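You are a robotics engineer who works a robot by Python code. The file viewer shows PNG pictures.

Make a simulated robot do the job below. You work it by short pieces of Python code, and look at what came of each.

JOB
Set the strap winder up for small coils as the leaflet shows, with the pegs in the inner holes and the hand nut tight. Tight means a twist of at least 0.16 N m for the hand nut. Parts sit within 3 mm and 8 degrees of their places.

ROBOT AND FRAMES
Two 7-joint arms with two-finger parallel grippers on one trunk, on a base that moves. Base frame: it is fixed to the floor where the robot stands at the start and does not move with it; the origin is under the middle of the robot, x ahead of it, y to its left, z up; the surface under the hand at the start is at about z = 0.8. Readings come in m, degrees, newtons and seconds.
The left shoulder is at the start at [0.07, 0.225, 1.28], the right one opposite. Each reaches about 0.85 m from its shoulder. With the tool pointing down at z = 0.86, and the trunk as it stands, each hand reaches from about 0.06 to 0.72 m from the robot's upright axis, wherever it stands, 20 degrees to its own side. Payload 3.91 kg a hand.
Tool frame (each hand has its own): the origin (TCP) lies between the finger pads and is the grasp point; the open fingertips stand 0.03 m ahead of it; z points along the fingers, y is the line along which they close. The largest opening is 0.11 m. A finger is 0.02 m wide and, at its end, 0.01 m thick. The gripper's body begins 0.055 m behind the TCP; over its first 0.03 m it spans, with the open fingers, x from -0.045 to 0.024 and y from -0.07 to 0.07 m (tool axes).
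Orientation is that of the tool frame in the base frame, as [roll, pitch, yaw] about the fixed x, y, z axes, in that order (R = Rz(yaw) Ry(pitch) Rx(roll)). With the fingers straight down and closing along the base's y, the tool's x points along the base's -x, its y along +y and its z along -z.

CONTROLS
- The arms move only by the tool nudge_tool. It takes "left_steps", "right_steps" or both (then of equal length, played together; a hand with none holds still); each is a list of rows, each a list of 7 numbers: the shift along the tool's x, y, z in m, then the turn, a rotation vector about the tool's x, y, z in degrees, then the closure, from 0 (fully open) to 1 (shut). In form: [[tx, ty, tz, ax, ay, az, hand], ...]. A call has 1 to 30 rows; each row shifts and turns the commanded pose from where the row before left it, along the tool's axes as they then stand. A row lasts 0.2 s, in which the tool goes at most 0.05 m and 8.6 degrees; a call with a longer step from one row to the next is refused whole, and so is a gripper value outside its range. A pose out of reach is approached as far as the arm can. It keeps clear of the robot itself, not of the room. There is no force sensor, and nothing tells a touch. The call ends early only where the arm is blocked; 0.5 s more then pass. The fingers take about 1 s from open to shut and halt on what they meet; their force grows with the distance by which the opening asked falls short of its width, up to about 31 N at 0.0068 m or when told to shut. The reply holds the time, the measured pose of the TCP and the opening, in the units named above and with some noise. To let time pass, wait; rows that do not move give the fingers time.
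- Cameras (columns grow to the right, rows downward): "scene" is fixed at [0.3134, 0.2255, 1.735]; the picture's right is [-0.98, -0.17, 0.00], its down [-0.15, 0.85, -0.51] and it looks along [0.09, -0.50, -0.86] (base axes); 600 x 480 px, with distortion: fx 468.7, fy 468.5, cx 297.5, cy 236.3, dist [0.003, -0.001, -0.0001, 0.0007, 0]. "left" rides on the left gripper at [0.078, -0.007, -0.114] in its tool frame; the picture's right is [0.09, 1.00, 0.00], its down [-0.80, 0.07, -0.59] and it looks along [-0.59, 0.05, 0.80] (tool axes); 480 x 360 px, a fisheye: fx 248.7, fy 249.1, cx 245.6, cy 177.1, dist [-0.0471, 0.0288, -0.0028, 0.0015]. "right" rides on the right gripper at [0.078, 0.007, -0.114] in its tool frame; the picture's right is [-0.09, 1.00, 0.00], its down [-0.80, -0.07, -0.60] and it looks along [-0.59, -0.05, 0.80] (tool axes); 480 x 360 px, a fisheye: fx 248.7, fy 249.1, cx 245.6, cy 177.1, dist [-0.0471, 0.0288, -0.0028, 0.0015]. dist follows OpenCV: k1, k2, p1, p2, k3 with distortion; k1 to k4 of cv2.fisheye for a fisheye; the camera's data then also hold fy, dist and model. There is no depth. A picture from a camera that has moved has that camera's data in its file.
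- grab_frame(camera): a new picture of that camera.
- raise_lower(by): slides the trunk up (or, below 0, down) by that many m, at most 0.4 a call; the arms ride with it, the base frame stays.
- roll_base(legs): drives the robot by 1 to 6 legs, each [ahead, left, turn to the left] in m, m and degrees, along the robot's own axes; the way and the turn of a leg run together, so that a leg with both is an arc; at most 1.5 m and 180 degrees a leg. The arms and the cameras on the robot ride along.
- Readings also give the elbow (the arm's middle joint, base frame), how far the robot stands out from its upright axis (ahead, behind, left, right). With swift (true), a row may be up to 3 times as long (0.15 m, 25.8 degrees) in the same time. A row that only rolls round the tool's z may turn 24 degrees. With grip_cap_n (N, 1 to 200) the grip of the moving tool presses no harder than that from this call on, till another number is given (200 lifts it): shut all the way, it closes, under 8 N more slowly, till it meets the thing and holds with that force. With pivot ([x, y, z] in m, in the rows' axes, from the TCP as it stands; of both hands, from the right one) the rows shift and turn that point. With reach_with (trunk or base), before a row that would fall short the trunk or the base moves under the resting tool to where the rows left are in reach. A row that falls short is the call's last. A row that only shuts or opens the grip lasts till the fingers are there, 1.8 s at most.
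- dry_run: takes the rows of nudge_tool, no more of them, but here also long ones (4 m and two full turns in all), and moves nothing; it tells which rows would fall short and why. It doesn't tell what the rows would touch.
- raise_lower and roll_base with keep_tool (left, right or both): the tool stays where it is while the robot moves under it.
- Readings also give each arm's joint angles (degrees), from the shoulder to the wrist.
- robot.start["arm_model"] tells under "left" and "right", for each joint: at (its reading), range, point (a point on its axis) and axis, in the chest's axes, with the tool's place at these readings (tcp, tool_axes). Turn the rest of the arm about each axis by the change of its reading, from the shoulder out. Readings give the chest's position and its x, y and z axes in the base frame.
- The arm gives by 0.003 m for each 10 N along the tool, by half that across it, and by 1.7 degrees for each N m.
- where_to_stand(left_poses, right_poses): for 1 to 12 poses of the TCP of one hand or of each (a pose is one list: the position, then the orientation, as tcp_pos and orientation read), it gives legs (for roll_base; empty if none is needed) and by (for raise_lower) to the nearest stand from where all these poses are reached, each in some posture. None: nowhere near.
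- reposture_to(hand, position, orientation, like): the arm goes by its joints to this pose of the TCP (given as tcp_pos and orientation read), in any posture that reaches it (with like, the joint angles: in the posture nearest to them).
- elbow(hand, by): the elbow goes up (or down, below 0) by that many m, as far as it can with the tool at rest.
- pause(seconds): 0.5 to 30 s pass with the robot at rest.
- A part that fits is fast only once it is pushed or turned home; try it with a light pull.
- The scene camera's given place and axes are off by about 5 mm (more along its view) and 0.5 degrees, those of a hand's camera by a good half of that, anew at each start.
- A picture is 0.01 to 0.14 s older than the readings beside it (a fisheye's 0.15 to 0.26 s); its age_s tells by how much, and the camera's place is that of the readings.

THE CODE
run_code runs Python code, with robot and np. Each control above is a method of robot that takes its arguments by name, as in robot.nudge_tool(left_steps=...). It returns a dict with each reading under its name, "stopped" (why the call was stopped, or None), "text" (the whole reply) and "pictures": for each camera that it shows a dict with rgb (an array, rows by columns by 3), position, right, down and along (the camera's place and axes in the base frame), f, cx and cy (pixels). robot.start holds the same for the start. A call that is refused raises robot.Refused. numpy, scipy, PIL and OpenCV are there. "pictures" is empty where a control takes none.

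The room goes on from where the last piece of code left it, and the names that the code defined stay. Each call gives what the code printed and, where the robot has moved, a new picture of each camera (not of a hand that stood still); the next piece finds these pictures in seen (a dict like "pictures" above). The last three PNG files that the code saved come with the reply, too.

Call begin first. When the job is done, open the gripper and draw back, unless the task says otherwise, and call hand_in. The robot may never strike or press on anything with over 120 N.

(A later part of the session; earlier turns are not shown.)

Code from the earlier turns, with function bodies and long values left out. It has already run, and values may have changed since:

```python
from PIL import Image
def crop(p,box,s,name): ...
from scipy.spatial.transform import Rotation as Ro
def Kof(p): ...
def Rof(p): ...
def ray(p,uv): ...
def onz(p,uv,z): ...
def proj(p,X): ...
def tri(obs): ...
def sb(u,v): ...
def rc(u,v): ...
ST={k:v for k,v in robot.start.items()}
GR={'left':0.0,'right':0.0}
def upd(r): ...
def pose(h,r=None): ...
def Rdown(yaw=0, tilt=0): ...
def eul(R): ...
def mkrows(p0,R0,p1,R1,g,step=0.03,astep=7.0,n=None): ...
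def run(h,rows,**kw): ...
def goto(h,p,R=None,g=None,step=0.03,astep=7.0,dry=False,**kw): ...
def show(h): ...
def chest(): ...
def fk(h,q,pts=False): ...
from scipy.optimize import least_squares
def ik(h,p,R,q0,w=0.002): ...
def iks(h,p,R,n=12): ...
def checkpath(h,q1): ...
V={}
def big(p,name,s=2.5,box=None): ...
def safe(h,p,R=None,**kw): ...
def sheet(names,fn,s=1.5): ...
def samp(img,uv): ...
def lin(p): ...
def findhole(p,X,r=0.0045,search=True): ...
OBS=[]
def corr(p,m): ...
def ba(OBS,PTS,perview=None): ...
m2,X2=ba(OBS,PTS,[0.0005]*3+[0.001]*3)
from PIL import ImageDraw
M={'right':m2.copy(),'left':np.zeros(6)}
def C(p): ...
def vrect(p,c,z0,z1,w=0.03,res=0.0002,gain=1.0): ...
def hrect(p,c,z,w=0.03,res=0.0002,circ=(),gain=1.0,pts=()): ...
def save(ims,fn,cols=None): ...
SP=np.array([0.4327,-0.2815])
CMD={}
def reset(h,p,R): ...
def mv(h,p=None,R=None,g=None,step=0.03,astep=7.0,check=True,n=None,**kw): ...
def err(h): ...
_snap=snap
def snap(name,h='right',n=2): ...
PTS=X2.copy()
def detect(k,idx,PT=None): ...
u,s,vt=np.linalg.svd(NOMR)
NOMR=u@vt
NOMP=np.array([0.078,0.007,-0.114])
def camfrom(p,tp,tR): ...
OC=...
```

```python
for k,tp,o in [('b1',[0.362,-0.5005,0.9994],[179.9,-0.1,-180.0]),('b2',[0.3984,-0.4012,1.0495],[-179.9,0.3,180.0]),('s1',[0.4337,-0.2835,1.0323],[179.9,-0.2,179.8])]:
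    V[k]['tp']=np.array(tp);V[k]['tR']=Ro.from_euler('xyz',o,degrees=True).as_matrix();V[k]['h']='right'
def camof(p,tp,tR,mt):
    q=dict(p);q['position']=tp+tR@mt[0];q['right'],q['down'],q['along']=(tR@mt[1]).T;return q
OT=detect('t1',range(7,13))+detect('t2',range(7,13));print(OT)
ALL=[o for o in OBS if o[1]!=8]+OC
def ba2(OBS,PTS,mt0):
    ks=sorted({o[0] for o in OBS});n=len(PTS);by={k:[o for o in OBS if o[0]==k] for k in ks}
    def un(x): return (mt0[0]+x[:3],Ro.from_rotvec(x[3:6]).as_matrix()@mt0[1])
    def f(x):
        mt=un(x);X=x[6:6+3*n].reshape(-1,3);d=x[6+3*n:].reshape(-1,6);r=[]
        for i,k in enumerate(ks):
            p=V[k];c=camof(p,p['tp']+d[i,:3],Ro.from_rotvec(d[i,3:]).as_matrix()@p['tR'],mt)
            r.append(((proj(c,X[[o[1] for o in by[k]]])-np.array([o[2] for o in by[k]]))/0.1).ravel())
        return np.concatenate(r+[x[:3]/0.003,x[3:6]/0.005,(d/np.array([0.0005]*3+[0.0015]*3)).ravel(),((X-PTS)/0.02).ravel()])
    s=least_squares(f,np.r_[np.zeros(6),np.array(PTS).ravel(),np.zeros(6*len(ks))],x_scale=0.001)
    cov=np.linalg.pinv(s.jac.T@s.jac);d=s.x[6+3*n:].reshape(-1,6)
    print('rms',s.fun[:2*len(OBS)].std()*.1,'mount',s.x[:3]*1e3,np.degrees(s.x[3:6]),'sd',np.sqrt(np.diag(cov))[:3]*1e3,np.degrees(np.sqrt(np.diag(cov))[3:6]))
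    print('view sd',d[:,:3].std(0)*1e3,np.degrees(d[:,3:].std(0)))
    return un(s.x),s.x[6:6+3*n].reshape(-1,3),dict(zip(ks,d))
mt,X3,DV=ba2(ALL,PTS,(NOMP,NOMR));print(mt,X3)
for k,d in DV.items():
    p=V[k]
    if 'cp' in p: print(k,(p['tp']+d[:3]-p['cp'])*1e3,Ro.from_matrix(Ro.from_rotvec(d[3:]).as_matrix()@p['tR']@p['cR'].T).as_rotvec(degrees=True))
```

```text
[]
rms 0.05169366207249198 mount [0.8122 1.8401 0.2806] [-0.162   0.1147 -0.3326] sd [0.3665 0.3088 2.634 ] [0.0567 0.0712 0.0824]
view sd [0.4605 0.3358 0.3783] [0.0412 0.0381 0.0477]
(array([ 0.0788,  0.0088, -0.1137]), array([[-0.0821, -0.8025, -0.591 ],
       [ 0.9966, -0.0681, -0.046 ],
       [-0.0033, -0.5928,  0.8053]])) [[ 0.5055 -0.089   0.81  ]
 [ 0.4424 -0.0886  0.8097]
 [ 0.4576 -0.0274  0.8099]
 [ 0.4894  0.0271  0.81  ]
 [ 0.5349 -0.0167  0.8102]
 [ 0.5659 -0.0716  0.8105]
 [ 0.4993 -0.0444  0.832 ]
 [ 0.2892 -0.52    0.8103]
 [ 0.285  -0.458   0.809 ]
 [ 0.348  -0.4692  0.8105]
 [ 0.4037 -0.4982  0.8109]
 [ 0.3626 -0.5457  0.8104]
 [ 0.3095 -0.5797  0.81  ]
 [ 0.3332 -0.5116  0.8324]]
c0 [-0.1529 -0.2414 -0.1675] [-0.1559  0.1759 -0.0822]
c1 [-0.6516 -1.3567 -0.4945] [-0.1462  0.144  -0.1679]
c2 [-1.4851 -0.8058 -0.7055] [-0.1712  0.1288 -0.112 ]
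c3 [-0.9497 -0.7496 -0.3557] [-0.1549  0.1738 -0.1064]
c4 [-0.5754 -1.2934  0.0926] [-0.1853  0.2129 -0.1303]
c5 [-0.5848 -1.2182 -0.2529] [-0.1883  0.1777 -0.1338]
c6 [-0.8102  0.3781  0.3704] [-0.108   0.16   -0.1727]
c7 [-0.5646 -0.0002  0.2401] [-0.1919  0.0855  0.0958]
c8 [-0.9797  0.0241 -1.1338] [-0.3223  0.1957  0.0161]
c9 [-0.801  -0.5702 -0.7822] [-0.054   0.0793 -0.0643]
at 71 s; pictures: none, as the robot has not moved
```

```python
MT={'right':mt};PTS=X3.copy()
def C(p):
    if isinstance(p,str): p=V[p]
    if 'tp' in p and p['h'] in MT: return camof(p,p['tp'],p['tR'],MT[p['h']])
    return p
br1=tri([(C('s1'),(472/2.5-.3,173/2.5-.3)),(C('b1'),(869/2.5-.3,287/2.5-.3)),(C('b2'),(684/2.5-.3,202/2.5-.3))])
br2=tri([(C('s1'),(759/2.5-.3,216/2.5-.3)),(C('t1'),(60+556/3-.33,158/3-.33)),(C('t2'),(60+522/3-.33,35/3-.33))])
print(br1,br2);d=br2[0]-br1[0];print((br1[0]+br2[0])/2,np.degrees(np.arctan2(d[1],d[0]))-90)
SP=np.array([0.4335,-0.2795])
mv('right',[0.5,-0.045,1.02],Rdown(45))
for i,(z,y) in enumerate([(1.02,45),(0.98,45),(0.98,135),(0.98,90),(0.98,0),(1.0,45),(0.98,45)]):
    mv('right',[*SP,z],Rdown(y));snap('sp%d'%i);print(err('right'))
show('right')
save([hrect('sp%d'%n,SP,0.837,0.04,circ=(0.028,)) for n in range(7)],'a.png',4)
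save([hrect('sp%d'%n,SP,0.920,0.02,0.0001,circ=(0.006,)) for n in range(7)],'b.png',4)
save([vrect('sp%d'%n,SP,0.88,0.95,0.012,0.0001) for n in range(1,7)],'c.png')
```

```text
(array([ 0.4124, -0.3578,  0.8047]), [array([-0.3,  0.3]), array([-0.2, -0.1]), array([ 0.5, -0.2])]) (array([ 0.4528, -0.1991,  0.8043]), [array([-0.3,  0.7]), array([ 0.1, -0.1]), array([-1.5, -0.1])])
[ 0.4326 -0.2784  0.8045] -14.265345418728131
(array([-0.1,  0. ,  1. ]), array([0., 0., 0.]))
(array([ 0.3, -0.6,  0.4]), array([0., 0., 0.]))
(array([ 2. ,  0.9, -0.8]), array([-0.14,  0.  , -0.  ]))
(array([ 1.7,  0.6, -1. ]), array([-0.1, -0.1, -0.1]))
(array([0.4, 1.5, 0.7]), array([-0.2,  0.1,  0.1]))
(array([0.7, 0.8, 0.6]), array([0.14, 0.14, 0.2 ]))
(array([1. , 0.4, 2.6]), array([0.14, 0.14, 0.2 ]))
right [0.4345, -0.2791, 0.9826] [179.8, 0.0, -134.8] open 0.1099 J [108.2, 59.2, -118.9, 111.5, -74.4, 3.9, 95.4] elb [0.2301, -0.4749, 1.323] t 90.6
at 91 s; pictures: scene, right, a.png, b.png, c.png
```

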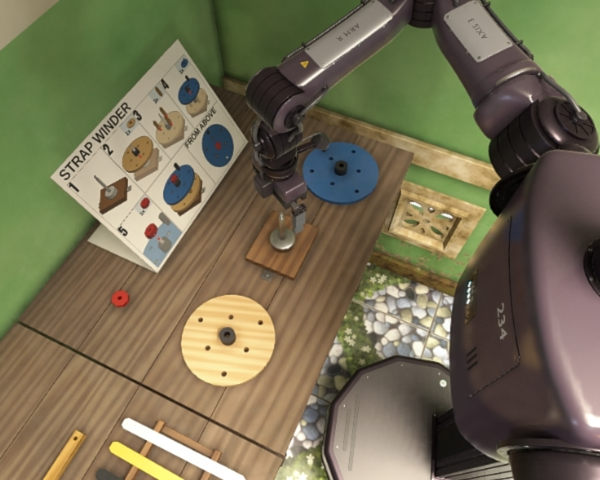

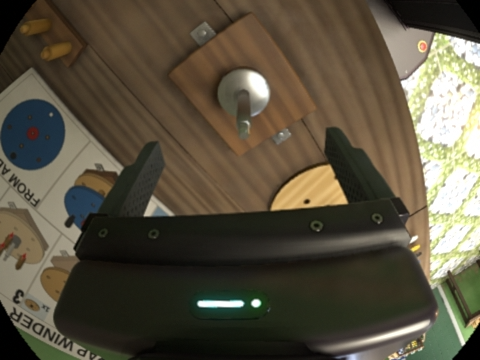

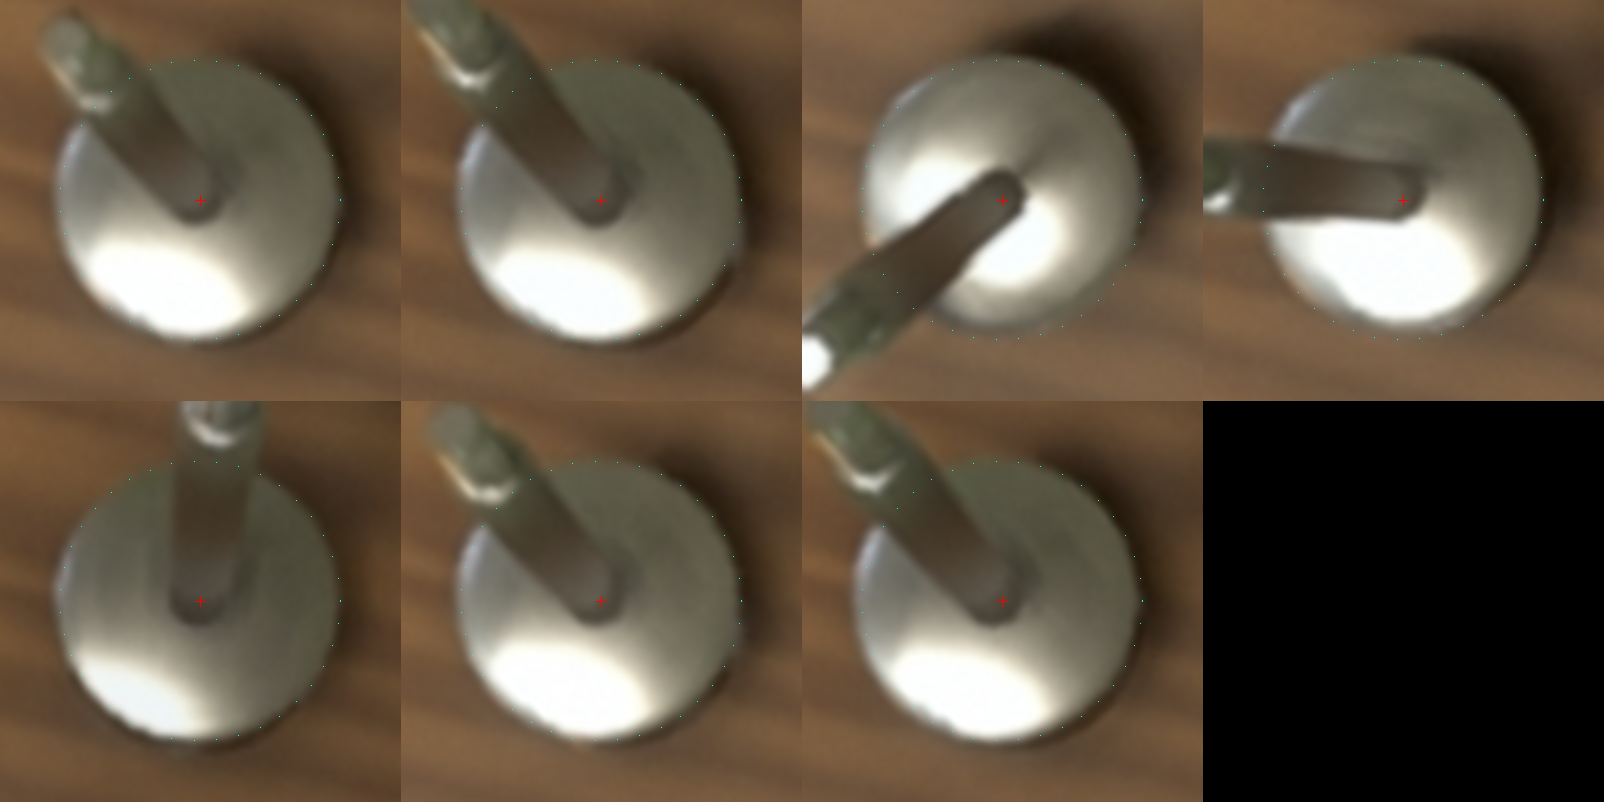

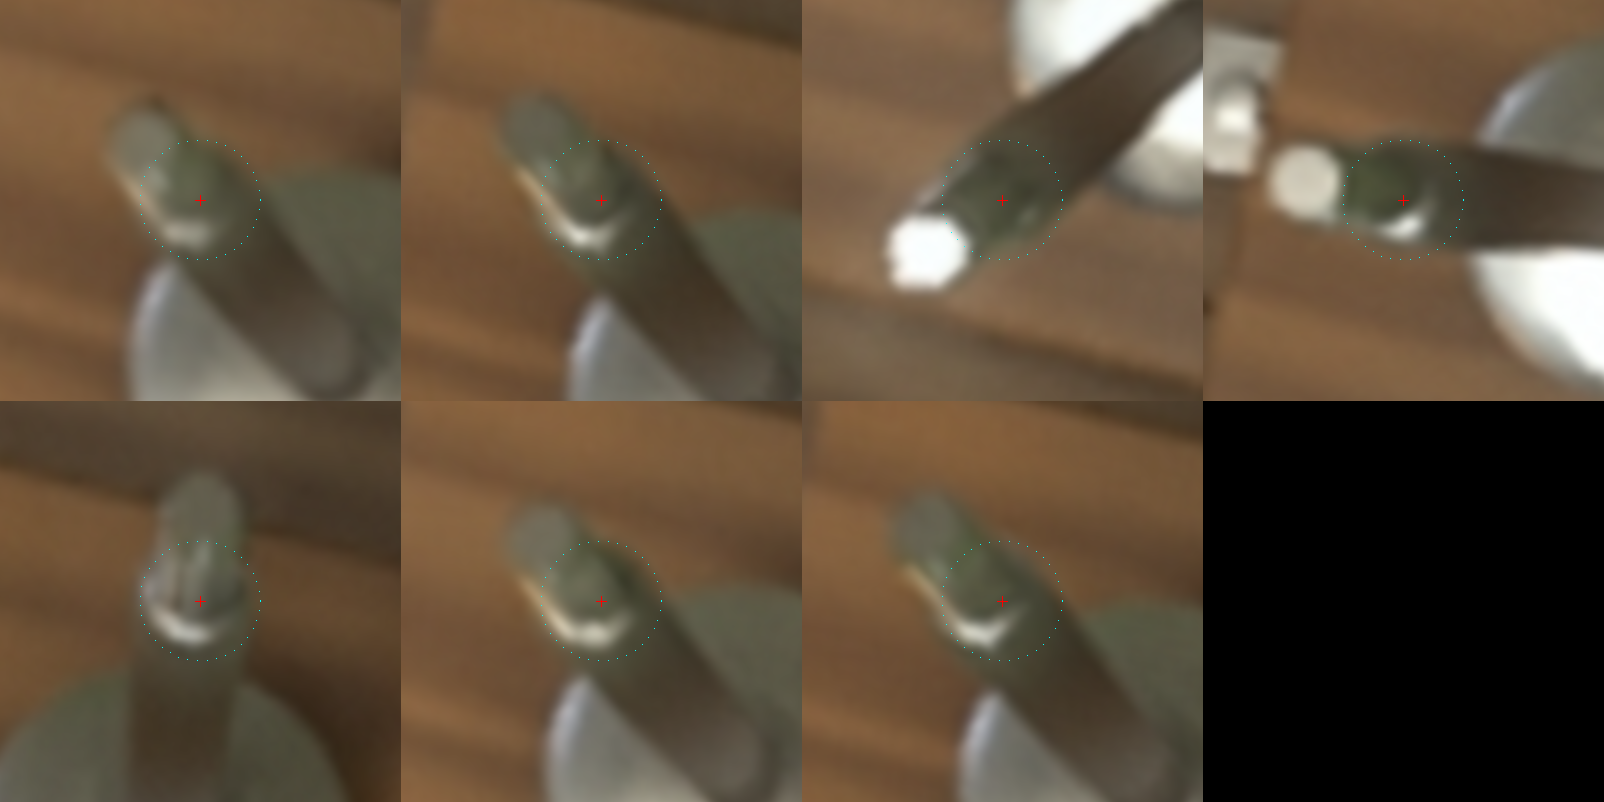

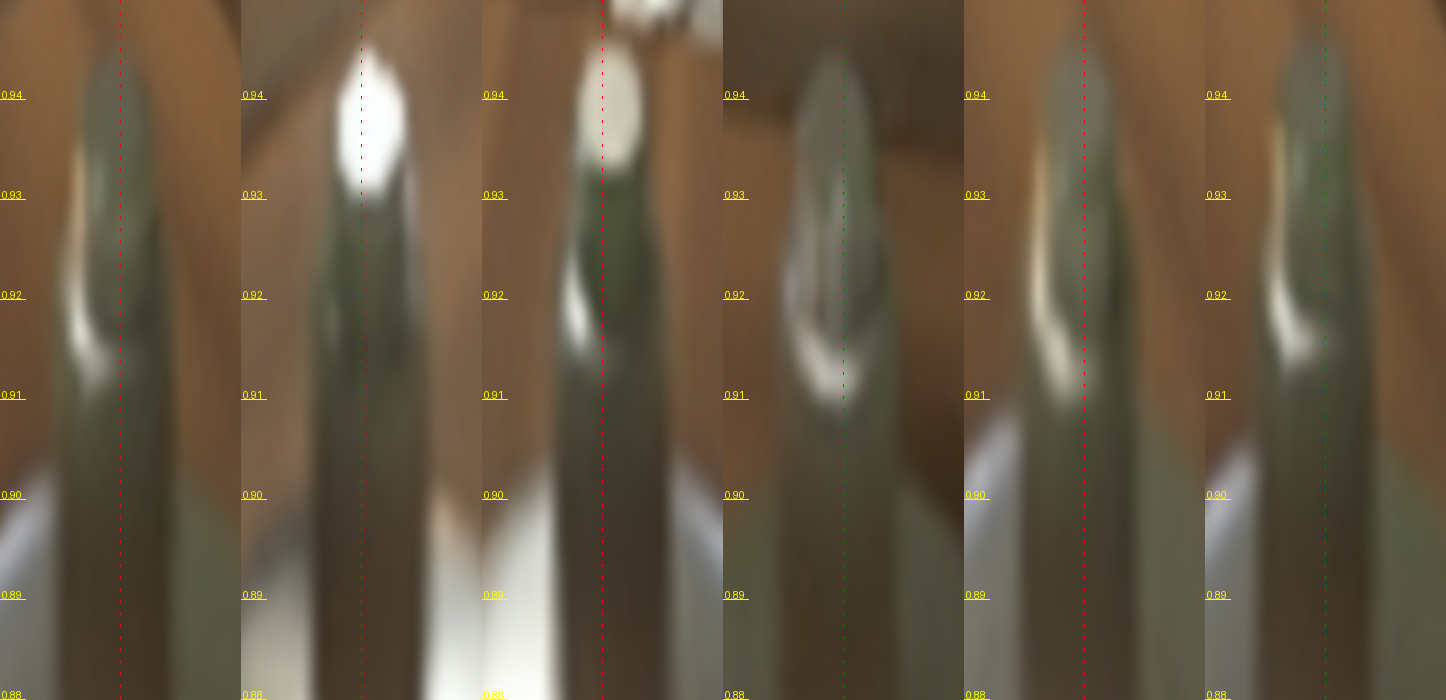

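```python
SP=np.array([0.4340,-0.2788])
mv('right',[*SP,1.02]);mv('right',[0.4993,-0.0444,1.0],Rdown(97),g=0.5)
mv('right',[0.4993,-0.0444,0.88]);snap('g0');print(err('right'))
def intool(k,X):
    p=V[k];return (np.array(X)-p['tp'])@p['tR']
def holes(k,idx,PT=None):
    PT=PTS if PT is None else PT
    return {j:onz(C(k),uv,PT[j][2]) for _,j,uv in detect(k,idx,PT)}
h=holes('g0',range(7));print(h);print(intool('g0',h[6]))
mv('right',[0.4993,-0.0444,0.849],step=0.012);snap('g1');print(err('right'))
h=holes('g1',range(7));print(h);print(intool('g1',h[6]));show('right')
big(V['g1'],'a.png',3,(100,0,400,240))
```

```text
(array([1.8, 2.7, 0.9]), array([ 0. , -0. ,  0.1]))
{0: array([ 0.5053, -0.0892,  0.81  ]), 1: array([ 0.4418, -0.0889,  0.8097]), 3: array([0.4892, 0.0278, 0.81  ]), 5: array([ 0.5662, -0.0716,  0.8105]), 6: array([ 0.4991, -0.0442,  0.832 ])}
[0.0023 0.0023 0.0489]
(array([ 1.7,  2.2, -0.3]), array([ 0. , -0. ,  0.1]))
{0: array([ 0.507 , -0.0888,  0.81  ]), 1: array([ 0.4437, -0.0885,  0.8097]), 5: array([ 0.5673, -0.0715,  0.8105]), 6: array([ 0.5007, -0.0443,  0.832 ])}
[0.0021 0.0005 0.0167]
right [0.501, -0.0422, 0.8487] [-180.0, 0.0, -82.9] open 0.055 J [90.1, 7.8, -125.4, 76.2, -55.3, 7.9, 63.9] elb [0.3689, -0.2493, 1.2734] t 97.6
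at 98 s; pictures: scene, right, a.png
```

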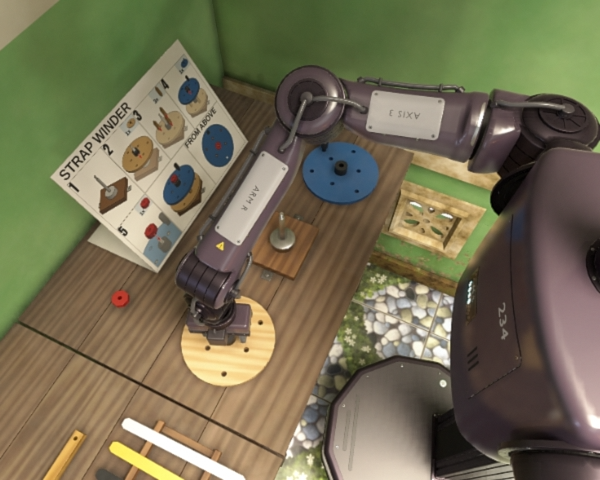

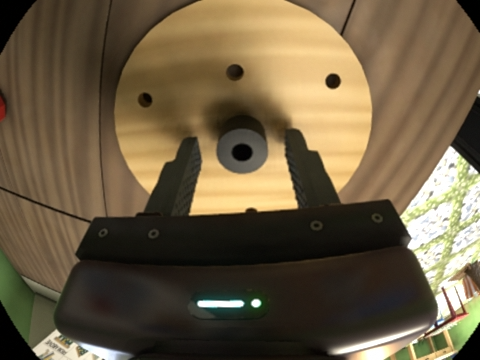

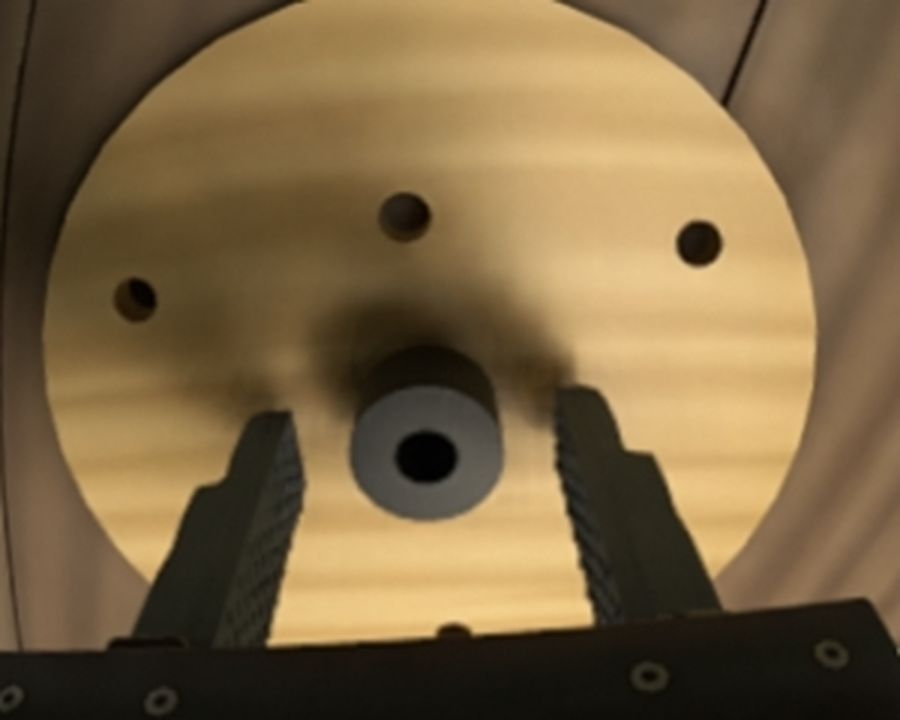

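```python
def rel(h,d,**kw): return mv(h,CMD[h][0]+np.array(d,float),**kw)
def relt(h,d,**kw): return mv(h,CMD[h][0]+CMD[h][1]@np.array(d,float),**kw)
def grip(h,g,**kw):
    GR[h]=g;r=run(h,[[0,0,0,0,0,0,float(g)]],**kw);return r
relt('right',[0.0021,0.0005,0]);snap('g2');h=holes('g2',range(7));print(intool('g2',h[6]),err('right'))
grip('right',1.0);snap('g3');show('right');h=holes('g3',range(7));print(intool('g3',h[6]),err('right'))
rel('right',[0,0,0.03],step=0.01);snap('g4');show('right');print(err('right'))
def discpose(k,idx,guess=None):
    # pose of a disc's hole pattern in the tool frame, by PnP. guess: list of tool-frame points
    p=V[k];q=camof(p,np.zeros(3),np.eye(3),MT[p['h']]);obs=[]
    for j in idx:
        o=findhole(q,guess[j],0.006 if j%7==6 else 0.005)
        if o is not None and o[2]<0.0005 and 0.004<o[1]<0.0075 and o[3]>8: obs.append((j,o[0]))
    G=np.array([guess[j] for j,_ in obs]);c=guess[idx[-1]]
    def tr(x,G): return (G-c)@Ro.from_rotvec(x[3:]).as_matrix().T+c+x[:3]
    s=least_squares(lambda x:(proj(q,tr(x,G))-np.array([u for _,u in obs])).ravel(),np.zeros(6),x_scale=0.001)
    print(k,'n',len(obs),'rms %.2f'%s.fun.std(),'hub',(c+s.x[:3])*1e3,'rot',np.degrees(s.x[3:]))
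    return {j:tr(s.x,guess[j]) for j in idx}
GW={j:(PTS[j]-PTS[6])@CMD['right'][1]+[0,0,0.017] for j in range(7)}
for k in('g2','g3','g4'): discpose(k,list(range(7)),GW)
```

```text
[-0.0002  0.0008  0.017 ] (array([1.2, 1.1, 0. ]), array([ 0., -0.,  0.]))
right [0.4998, -0.0446, 0.8497] [179.8, -0.1, -82.9] open 0.0313 J [90.1, 8.2, -125.4, 76.5, -55.4, 7.9, 63.7] elb [0.3677, -0.251, 1.274] t 100.9
[-0.0012  0.0002  0.0177] (array([0.7, 1.9, 0.7]), array([-0.12,  0.19,  0.1 ]))
right [0.5011, -0.0458, 0.8802] [179.8, -0.1, -82.9] open 0.0313 J [93.5, 9.8, -123.3, 80.0, -58.2, 8.7, 64.6] elb [0.367, -0.2602, 1.2904] t 102.6
(array([2. , 0.7, 1.2]), array([-0.12,  0.19,  0.1 ]))
g2 n 4 rms 0.02 hub [-0.1095  0.7876 16.8454] rot [-0.2436 -0.1577 -0.0079]
g3 n 4 rms 0.03 hub [-0.3238  0.2711 16.2438] rot [ 0.0344 -0.8119  0.0497]
g4 n 3 rms 0.00 hub [-0.0512  0.2989 15.8239] rot [ 0.0362 -1.497   0.0525]
at 103 s; pictures: scene, right
```

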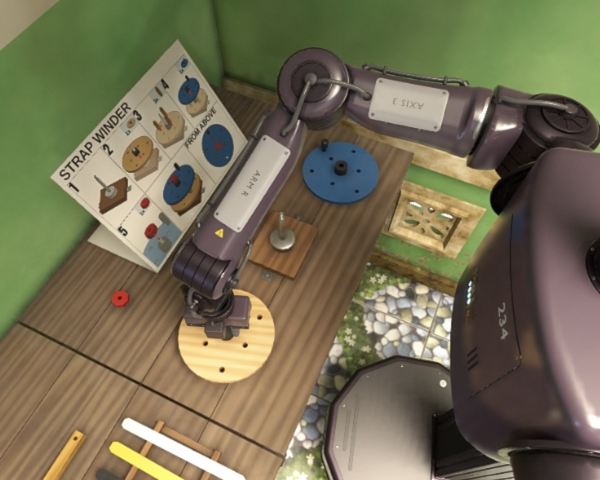

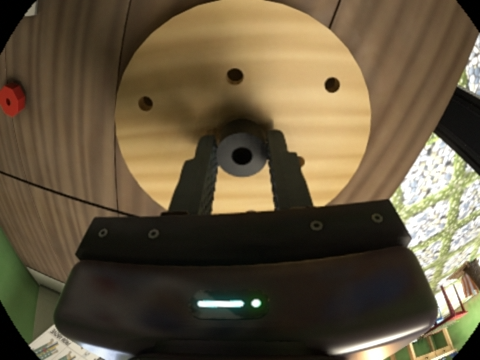

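```python
def toolcam(k):
    p=V[k];return camof(p,np.zeros(3),np.eye(3),MT[p['h']])
def circ_edges(q,c,R,r,w,chan,sign,n=72,thr=8):
    # circle centre c, axes R[:,0],R[:,1]; returns edge pixels
    th=np.linspace(0,2*np.pi,n,endpoint=False);rs=np.linspace(r-w,r+w,61)
    D=np.outer(np.cos(th),R[:,0])+np.outer(np.sin(th),R[:,1])
    W=c+D[:,None,:]*rs[None,:,None];uv=proj(q,W).reshape(n,-1,2);im=samp(chan,uv)
    d=sign*np.gradient(im,axis=1);i=d.argmax(1);pl=np.linalg.norm(uv[:,-1]-uv[:,0],axis=1)/60
    out=[]
    for a in range(n):
        u=uv[a,i[a]]
        if 2<i[a]<58 and d[a,i[a]]/pl[a]>thr and 3<u[0]<476 and 3<u[1]<356:
            y0,y1,y2=d[a,i[a]-1:i[a]+2];o=0.5*(y0-y2)/(y0-2*y1+y2);out.append(u+o*(uv[a,i[a]+1]-u))
    return np.array(out).reshape(-1,2)
def free(uv,op):
    # pixels not covered by the gripper
    u,v=uv.T;half=op*1000*1.55
    m=v<205-(u-240)*0.04
    m&=~((v>122)&(np.abs(u-243)>half/2*1.6-12)&(np.abs(u-243)<half/2*1.6+30+(v-122)*0.45))
    return m
def discfit(k,c0,R0,colour='wood',rim=None,op=0.031,draw=None,cam=None,verbose=True):
    # disc frame: origin hub top centre, z DOWN (as the tool's), x towards an inner hole
    q=cam or toolcam(k);g=q['rgb'].astype(float);mx=g.max(2)
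    rimch=(g[...,1]+g[...,0])/2 if colour=='wood' else g[...,2]-g[...,0]
    H=[np.array([r*np.cos(a),r*np.sin(a),0.022]) for r,a0 in((RI,0),(RO,np.pi/3)) for a in a0+np.arange(3)*2*np.pi/3]
    c,R=np.array(c0,float),R0.copy()
    for it in range(3):
        w=0.003 if it==0 else 0.002;E=[]
        for hc in H+[np.zeros(3)]:
            r=0.0051 if hc[2] else 0.0062
            e=circ_edges(q,c+R@hc,R,r,w,mx,1,24,4)
            if hc[2]: e=e[free(e,op)]
            if len(e)>=18: E.append((hc,None,e))
        e=circ_edges(q,c+R@[0,0,0.022],R,rim or 0.1,0.005 if it==0 else 0.003,rimch,-1,120,5);e=e[free(e,op)];E.append((np.array([0,0,0.022]),'rim',e))
        rays=[ray(q,e) for _,_,e in E]
        def f(x):
            R2=Ro.from_rotvec(x[3:6]).as_matrix()@R;c2=c+x[:3];out=[]
            for (hc,t,e),d in zip(E,rays):
                o=R2.T@(q['position']-c2)-hc;d=d@R2;pt=o+d*(-o[2]/d[:,2])[:,None];rr=np.hypot(pt[:,0],pt[:,1])
                out.append(rr-((rim or x[6]) if t else rr.mean()))
            return np.concatenate(out)*1e3
        s=least_squares(f,np.r_[np.zeros(6),0.1],x_scale=0.001,loss='cauchy',f_scale=0.2)
        c=c+s.x[:3];R=Ro.from_rotvec(s.x[3:6]).as_matrix()@R
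    if verbose: print(k,'n',len(E),len(E[-1][2]),'mad %.2f'%np.median(np.abs(s.fun)),'hub',c*1e3,'axis',np.degrees(R[:2,2]),'ang %.2f'%np.degrees(np.arctan2(R[1,0],R[0,0])),'rim',s.x[6])
    if draw:
        im=Image.fromarray(q['rgb']).resize((1440,1080),Image.BICUBIC);dr=ImageDraw.Draw(im)
        for _,_,e in E:
            for u in e*3+1: dr.ellipse([u[0]-1,u[1]-1,u[0]+1,u[1]+1],fill='red')
        im.crop((200,0,1250,720)).save(draw)
    return c,R
RI=np.mean([np.linalg.norm((PTS[j]-PTS[6])[:2]) for j in(0,2,4)]);RO=np.mean([np.linalg.norm((PTS[j]-PTS[6])[:2]) for j in(1,3,5)]);print(RI,RO)
RI,RO=0.045,0.072
def Rz(a): return Ro.from_euler('z',a,degrees=True).as_matrix()
a0=np.degrees(np.arctan2(GW[0][1],GW[0][0]))
for k in('g2','g3','g4'): c,R=discfit(k,[0,0,0.017],Rz(a0),op=0.055 if k=='g2' else 0.031)
mv('right',[0.49,-0.06,1.01]);snap('g5');c,R=discfit('g5',c,R,draw='a.png')
robot.pause(seconds=2);snap('g6');c,R=discfit('g6',c,R)
```

```text
0.04504974525224257 0.07204687964827422
Traceback (most recent call last):
  File "code21", line 56, in <module>
    for k in('g2','g3','g4'): c,R=discfit(k,[0,0,0.017],Rz(a0),op=0.055 if k=='g2' else 0.031)
                                  ~~~~~~~^^^^^^^^^^^^^^^^^^^^^^^^^^^^^^^^^^^^^^^^^^^^^^^^^^^^^
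  File "code21", line 36, in discfit
    rays=[ray(q,e) for _,_,e in E]
          ~~~^^^^^
  File "code2", line 12, in ray
    n=n.reshape(-1,2); d=np.c_[n,np.ones(len(n))]@Rof(p).T
      ^^^^^^^^^
AttributeError: 'NoneType' object has no attribute 'reshape'
at 103 s; pictures: none, as the robot has not moved
```

```python
for uv in[(115,110),(371,110)]: print(np.linalg.norm((onz(C('g1'),uv,0.81)-PTS[6])[:2]))
for uv in[(392/2.5,150/2.5),(773/2.5,150/2.5)]: print(np.linalg.norm((onz(C('b1'),uv,0.81)-PTS[13])[:2]))
q=toolcam('g2');g=q['rgb'].astype(float)
for r in(0.095,0.1,0.105):
    e=circ_edges(q,np.array([0,0,0.039]),np.eye(3),r,0.008,(g[...,0]+g[...,1])/2,-1,120,5);print(r,len(e),free(e,0.055).sum())
    pt=onz(q,e,0.039);print(np.median(np.hypot(pt[:,0],pt[:,1])))
```

```text
0.09532333386198333
0.09330181090094405
0.09416573609922145
0.0952648779190632
0.095 77 59
0.09458859189862923
0.1 78 59
0.09477341741628839
0.105 20 14
0.10731117634457096
at 103 s; pictures: none, as the robot has not moved
```

```python
for k in('g2','g3','g4'): c,R=discfit(k,[0,0,0.017],Rz(a0),rim=0.095,op=0.055 if k=='g2' else 0.031)
mv('right',[0.49,-0.06,1.01]);snap('g5');c,R=discfit('g5',c,R,rim=0.095,draw='a.png')
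robot.pause(seconds=2);snap('g6');c,R=discfit('g6',c,R,rim=0.095)
```

```text
g2 n 5 58 mad 0.08 hub [-0.2656  0.8248 17.1612] axis [0.0698 0.0619] ang -0.90 rim 0.1
g3 n 5 70 mad 0.07 hub [-0.5939  0.2532 16.7112] axis [-0.2335 -0.1302] ang -0.87 rim 0.1
g4 n 5 70 mad 0.10 hub [-0.5992  0.2956 16.739 ] axis [-0.2493 -0.1637] ang -0.85 rim 0.1
g5 n 5 60 mad 0.08 hub [-0.4709  0.235  16.6411] axis [-0.4852 -0.0577] ang -0.87 rim 0.1
g6 n 5 59 mad 0.08 hub [-0.497   0.242  16.6954] axis [-0.4154 -0.0871] ang -0.86 rim 0.1
at 107 s; pictures: scene, right, a.png
```

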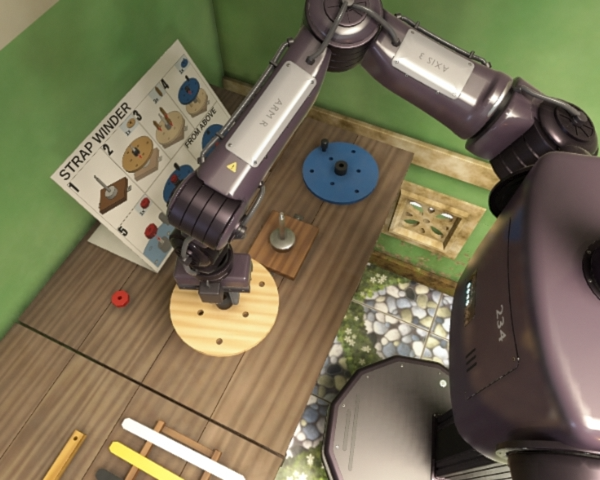

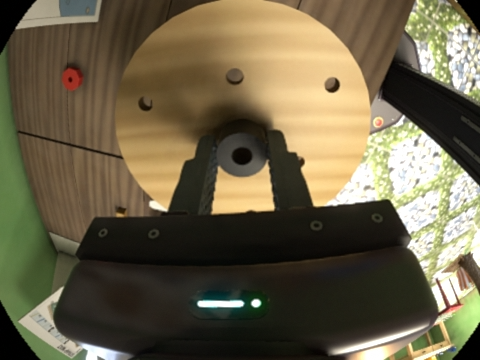

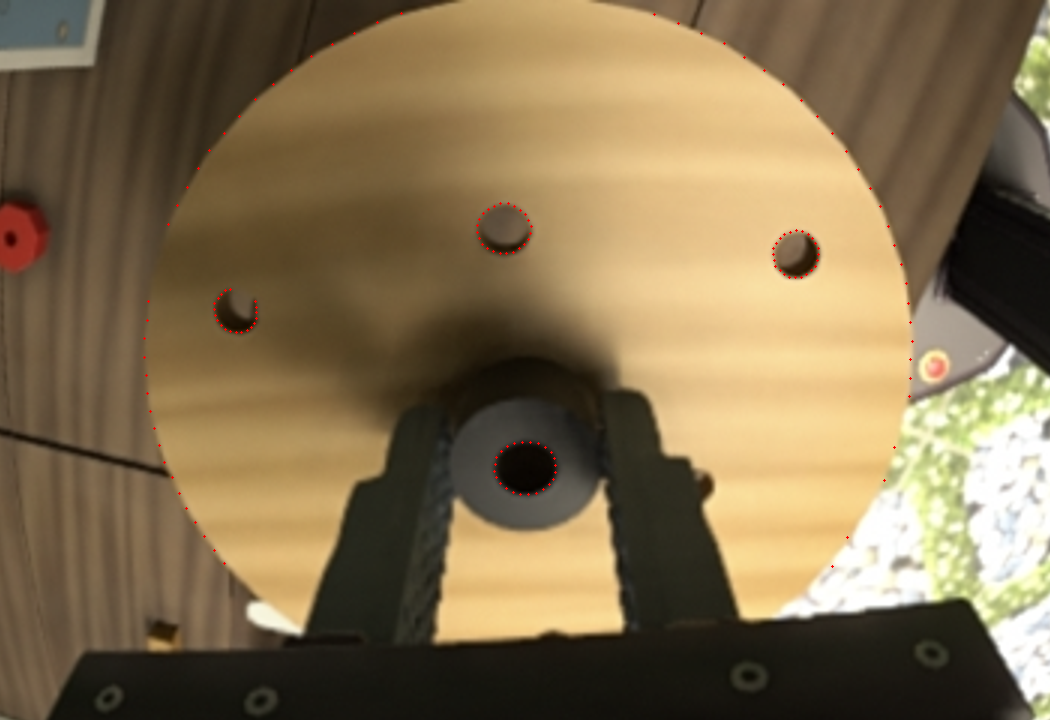

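```python
bore=c+R[:,2]*0.032;print(bore)
Rw=Rdown(45)@Ro.from_euler('y',0.3,degrees=True).as_matrix();print('axis world',np.degrees((Rw@R[:,2])[:2]))
def ptnow(h,pt): 
    p,R=pose(h);return p+R@pt
def tcpfor(X,R,pt): return np.array(X)-R@pt
mv('right',tcpfor([*SP,0.965],Rw,bore),Rw)
def descend(h,pt,xy,zs,gain=0.0,quiet=False):
    es=[]
    for z in zs:
        p0,R0=CMD[h];p=p0.copy();p[2]=z-(R0@pt)[2]
        mv(h,p,step=0.005);upd(robot.pause(seconds=0.5));e=ptnow(h,pt)-[*xy,z];es.append(e)
        if not quiet: print('z %.4f'%z,'err mm',np.round(e*1e3,1),'cmderr',*err(h))
    return np.array(es)
es=descend('right',bore,SP,[0.960,0.955,0.951,0.947]);print(es.mean(0)*1e3)
snap('i0');c,R=discfit('i0',c,R,rim=0.095)
```

```text
[-0.0007  0.0002  0.0487]
axis world [0.1432 0.02  ]
z 0.9600 err mm [ 0.4 -0.9  1.3] cmderr [ 0.7 -0.9  1.3] [ 0.07  0.35 -0.1 ]
z 0.9550 err mm [ 0.7 -1.1  1.2] cmderr [ 1.  -1.1  1.2] [ 0.07  0.35 -0.1 ]
z 0.9510 err mm [-0.1 -0.   0.9] cmderr [ 0.3 -0.   0.9] [ 0.    0.42 -0.1 ]
z 0.9470 err mm [-0.9 -0.7  1.1] cmderr [-0.5 -0.7  1.1] [ 0.    0.42 -0.1 ]
[ 0.0438 -0.6728  1.1274]
i0 n 5 65 mad 0.11 hub [-0.6168  0.3874 16.7344] axis [-0.2444 -0.2686] ang -0.86 rim 0.1
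at 114 s; pictures: scene, right
```

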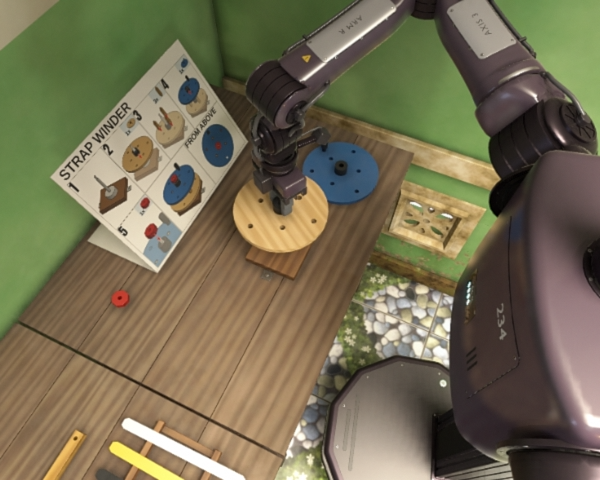

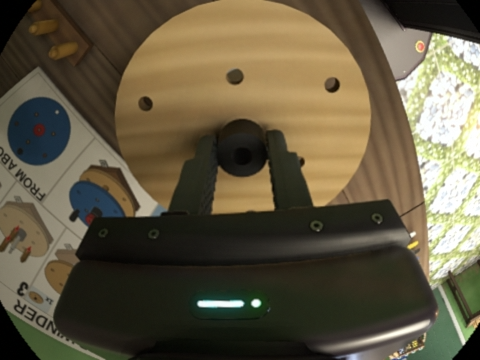

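```python
rel('right',[0,0.0007,0])
def lower(h,pt,xy,zs,lim=0.003,fit=None):
    es=[]
    for z in zs:
        e=descend(h,pt,xy,[z])[0];es.append(e)
        if fit: fit()
        if e[2]>lim: print('resist');return False,np.array(es)
    return True,np.array(es)
def fitw():
    global c,R
    snap('tmp',n=1);c,R=discfit('tmp',c,R,rim=0.095)
ok,es=lower('right',bore,SP,[0.941,0.936,0.932,0.927,0.923],fit=fitw);print(es.mean(0)*1e3)
```

```text
z 0.9410 err mm [-1.4  0.3  0.2] cmderr [-1.2 -0.4  0.2] [ 0.    0.28 -0.1 ]
tmp n 5 66 mad 0.10 hub [-0.6245  0.4365 16.7384] axis [-0.2425 -0.3115] ang -0.87 rim 0.1
z 0.9360 err mm [-0.6  1.   1.2] cmderr [-0.4  0.3  1.2] [ 0.    0.28 -0.1 ]
tmp n 5 68 mad 0.12 hub [-0.6627  0.4832 16.7979] axis [-0.1922 -0.3432] ang -0.86 rim 0.1
z 0.9320 err mm [ 0.2 -0.4  1.3] cmderr [ 0.4 -1.1  1.3] [ 0.    0.28 -0.1 ]
tmp n 5 67 mad 0.11 hub [-0.5551  0.3728 16.6869] axis [-0.3547 -0.2648] ang -0.87 rim 0.1
z 0.9270 err mm [-0.  -0.7  1.1] cmderr [ 0.2 -1.4  1.1] [ 0.    0.28 -0.1 ]
tmp n 5 69 mad 0.11 hub [-0.6066  0.2785 16.7695] axis [-0.219  -0.1452] ang -0.90 rim 0.1
z 0.9230 err mm [0.3 1.9 0.2] cmderr [0.5 1.2 0.2] [ 0.    0.28 -0.1 ]
tmp n 5 68 mad 0.12 hub [-0.6017  0.3622 16.7186] axis [-0.2782 -0.2339] ang -0.89 rim 0.1
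[-0.3411  0.392   0.8019]
at 123 s; pictures: scene, right
```

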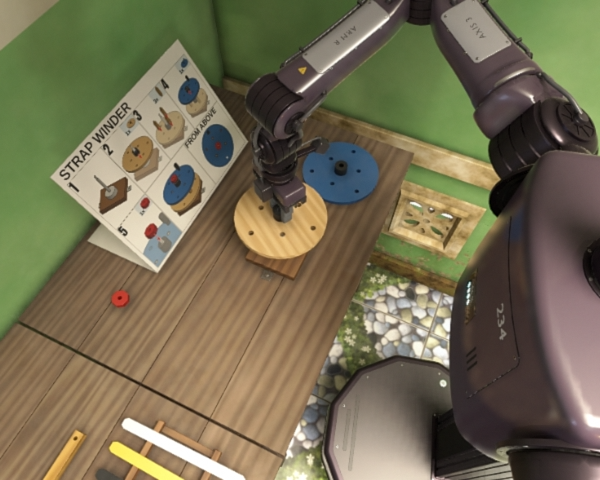

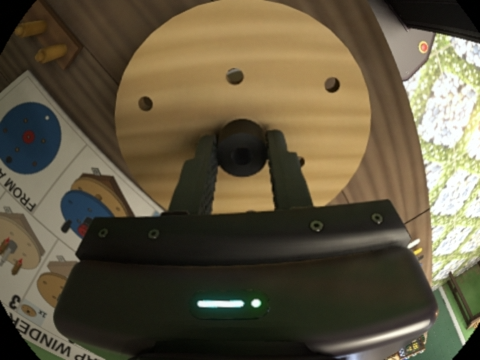

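```python
ok,es=lower('right',bore,SP,[0.920,0.917,0.914,0.911,0.907,0.902],lim=0.0035,fit=fitw);print(es.mean(0)*1e3)
```

```text
z 0.9200 err mm [-0.   0.8  1.4] cmderr [0.2 0.2 1.4] [-0.14  0.28 -0.  ]
tmp n 5 68 mad 0.11 hub [-0.5517  0.314  16.7488] axis [-0.3024 -0.1973] ang -0.89 rim 0.1
z 0.9170 err mm [-0.3 -0.   0.3] cmderr [-0.1 -0.7  0.3] [ 0.    0.28 -0.1 ]
tmp n 5 68 mad 0.10 hub [-0.5762  0.2765 16.7558] axis [-0.1883 -0.1432] ang -0.89 rim 0.1
z 0.9140 err mm [-0.5  0.5  1.1] cmderr [-0.2 -0.   1.1] [-0.21  0.35 -0.  ]
tmp n 5 70 mad 0.11 hub [-0.6289  0.2939 16.8048] axis [-0.0372 -0.1604] ang -0.90 rim 0.1
z 0.9110 err mm [0.1 0.3 1.7] cmderr [ 0.5 -0.2  1.7] [-0.21  0.5  -0.1 ]
tmp n 5 70 mad 0.10 hub [-0.5829  0.2746 16.7481] axis [ 0.0649 -0.1475] ang -0.89 rim 0.1
z 0.9070 err mm [0.1 1.  1.6] cmderr [0.5 0.4 1.6] [-0.14  0.42 -0.1 ]
tmp n 5 68 mad 0.09 hub [-0.6023  0.284  16.725 ] axis [ 0.3676 -0.1452] ang -0.90 rim 0.1
z 0.9020 err mm [-1.7  0.6  1.3] cmderr [-1.3 -0.   1.3] [-0.07  0.5  -0.1 ]
tmp n 4 67 mad 0.09 hub [-0.6199  0.2891 16.7687] axis [ 0.5459 -0.1465] ang -0.91 rim 0.1
[-0.3983  0.5119  1.2346]
at 132 s; pictures: scene, right
```

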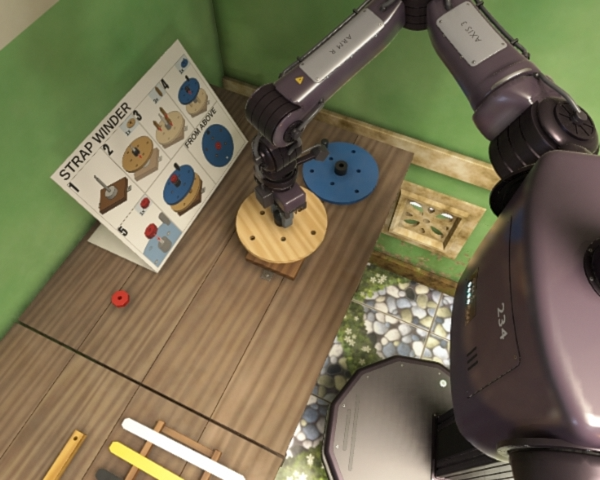

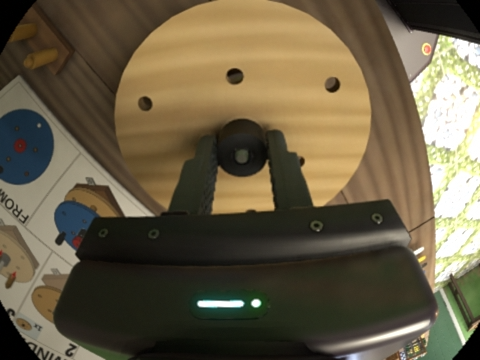

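```python
relt('right',[0.0005,0,0])
ok,es=lower('right',bore,SP,[0.894,0.885,0.875,0.865,0.855,0.846,0.841,0.838,0.836],lim=0.003,fit=fitw);print(es.mean(0)*1e3);show('right')
```

```text
z 0.8940 err mm [-0.9  1.   0.3] cmderr [-0.1  0.6  0.3] [ 0.    0.42 -0.1 ]
tmp n 4 67 mad 0.10 hub [-0.599   0.3203 16.7355] axis [ 0.4649 -0.1761] ang -0.90 rim 0.1
z 0.8850 err mm [-2.2 -0.6  0.6] cmderr [-1.4 -1.   0.6] [ 0.    0.42 -0.1 ]
tmp n 4 68 mad 0.09 hub [-0.5883  0.2742 16.7323] axis [ 0.4732 -0.1144] ang -0.91 rim 0.1
z 0.8750 err mm [-0.1 -0.7 -0.7] cmderr [ 0.7 -1.1 -0.7] [ 0.    0.42 -0.1 ]
tmp n 4 69 mad 0.10 hub [-0.588   0.2779 16.6941] axis [ 0.4483 -0.1307] ang -0.90 rim 0.1
z 0.8650 err mm [-1.   0.1  0.8] cmderr [-0.2 -0.3  0.8] [ 0.    0.42 -0.1 ]
tmp n 4 67 mad 0.09 hub [-0.5865  0.288  16.7328] axis [ 0.4786 -0.1418] ang -0.91 rim 0.1
z 0.8550 err mm [-2.  -0.5  0.8] cmderr [-1.2 -0.9  0.8] [ 0.    0.42 -0.1 ]
tmp n 4 64 mad 0.09 hub [-0.5884  0.2592 16.7165] axis [ 0.4574 -0.1304] ang -0.91 rim 0.1
z 0.8460 err mm [-1.4 -0.3  0.7] cmderr [-0.6 -0.7  0.7] [ 0.    0.42 -0.1 ]
tmp n 4 68 mad 0.09 hub [-0.605   0.2546 16.7384] axis [ 0.5018 -0.1275] ang -0.91 rim 0.1
z 0.8410 err mm [-1.6  0.2  0.4] cmderr [-0.8 -0.2  0.4] [ 0.    0.42 -0.1 ]
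tmp n 4 69 mad 0.09 hub [-0.6189  0.2659 16.7583] axis [ 0.526  -0.1224] ang -0.91 rim 0.1
z 0.8380 err mm [-1.1 -0.6  1.8] cmderr [-0.6 -1.1  1.8] [ 0.14  0.14 -0.1 ]
tmp n 4 69 mad 0.08 hub [-0.5228  0.2431 16.7152] axis [-0.0717 -0.0798] ang -0.93 rim 0.1
z 0.8360 err mm [-1.2 -0.7  3.6] cmderr [-0.6 -1.1  3.6] [ 0.07  0.21 -0.3 ]
tmp n 4 69 mad 0.09 hub [-0.4626  0.2636 16.7136] axis [-0.4902 -0.1148] ang -0.91 rim 0.1
resist
[-1.2476 -0.2523  0.9246]
right [0.4328, -0.28, 0.8883] [179.8, -0.4, -135.3] open 0.0313 J [96.6, 54.7, -123.5, 104.5, -62.1, -3.0, 93.1] elb [0.2579, -0.4593, 1.2899] t 148.6
at 149 s; pictures: scene, right
```

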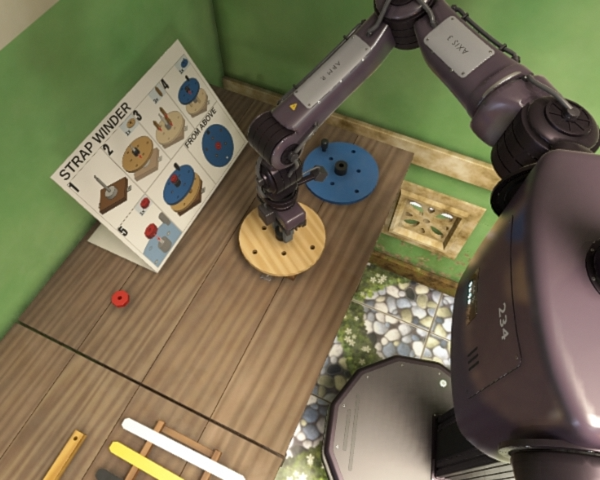

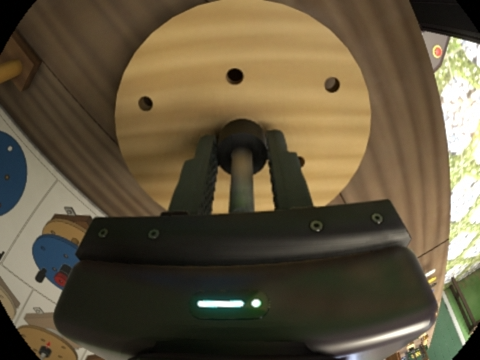

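```python
rel('right',[0,0,0.002]);grip('right',0.5);snap('r0');c,R=discfit('r0',c,R,rim=0.095,op=0.055);p=V['r0'];print('hub world',p['tp']+p['tR']@c)
rel('right',[0,0,0.11]);snap('r1')
def worldfit(k,c,ang,colour='wood',**kw):
    p=V[k];R0=Rz(ang)@np.diag([1.,-1,-1])
    return discfit(k,c,R0,colour,rim=0.095,cam=C(k),op=kw.pop('op',0.055),**kw)
cw,Rw=worldfit('r1',[*SP,0.871],-14.3,draw='a.png')
mv('right',[0.46,-0.50,1.0],Rdown(30));snap('p0');show('right')
big(V['p0'],'b.png',3,(100,0,400,240))
```

```text
r0 n 4 59 mad 0.08 hub [-0.6932 -0.2169 15.3916] axis [-0.7564 -0.1954] ang -0.91 rim 0.1
hub world [ 0.4328 -0.2783  0.8726]
r1 n 7 97 mad 0.11 hub [ 431.7335 -278.6815  873.492 ] axis [ 0.0607 -0.2271] ang -14.49 rim 0.1
right [0.4602, -0.5013, 1.0012] [180.0, -0.1, -149.7] open 0.0555 J [114.3, 72.0, -124.4, 82.2, -79.8, 8.7, 68.5] elb [0.1755, -0.5047, 1.3148] t 155.8
at 156 s; pictures: scene, right, a.png, b.png
```

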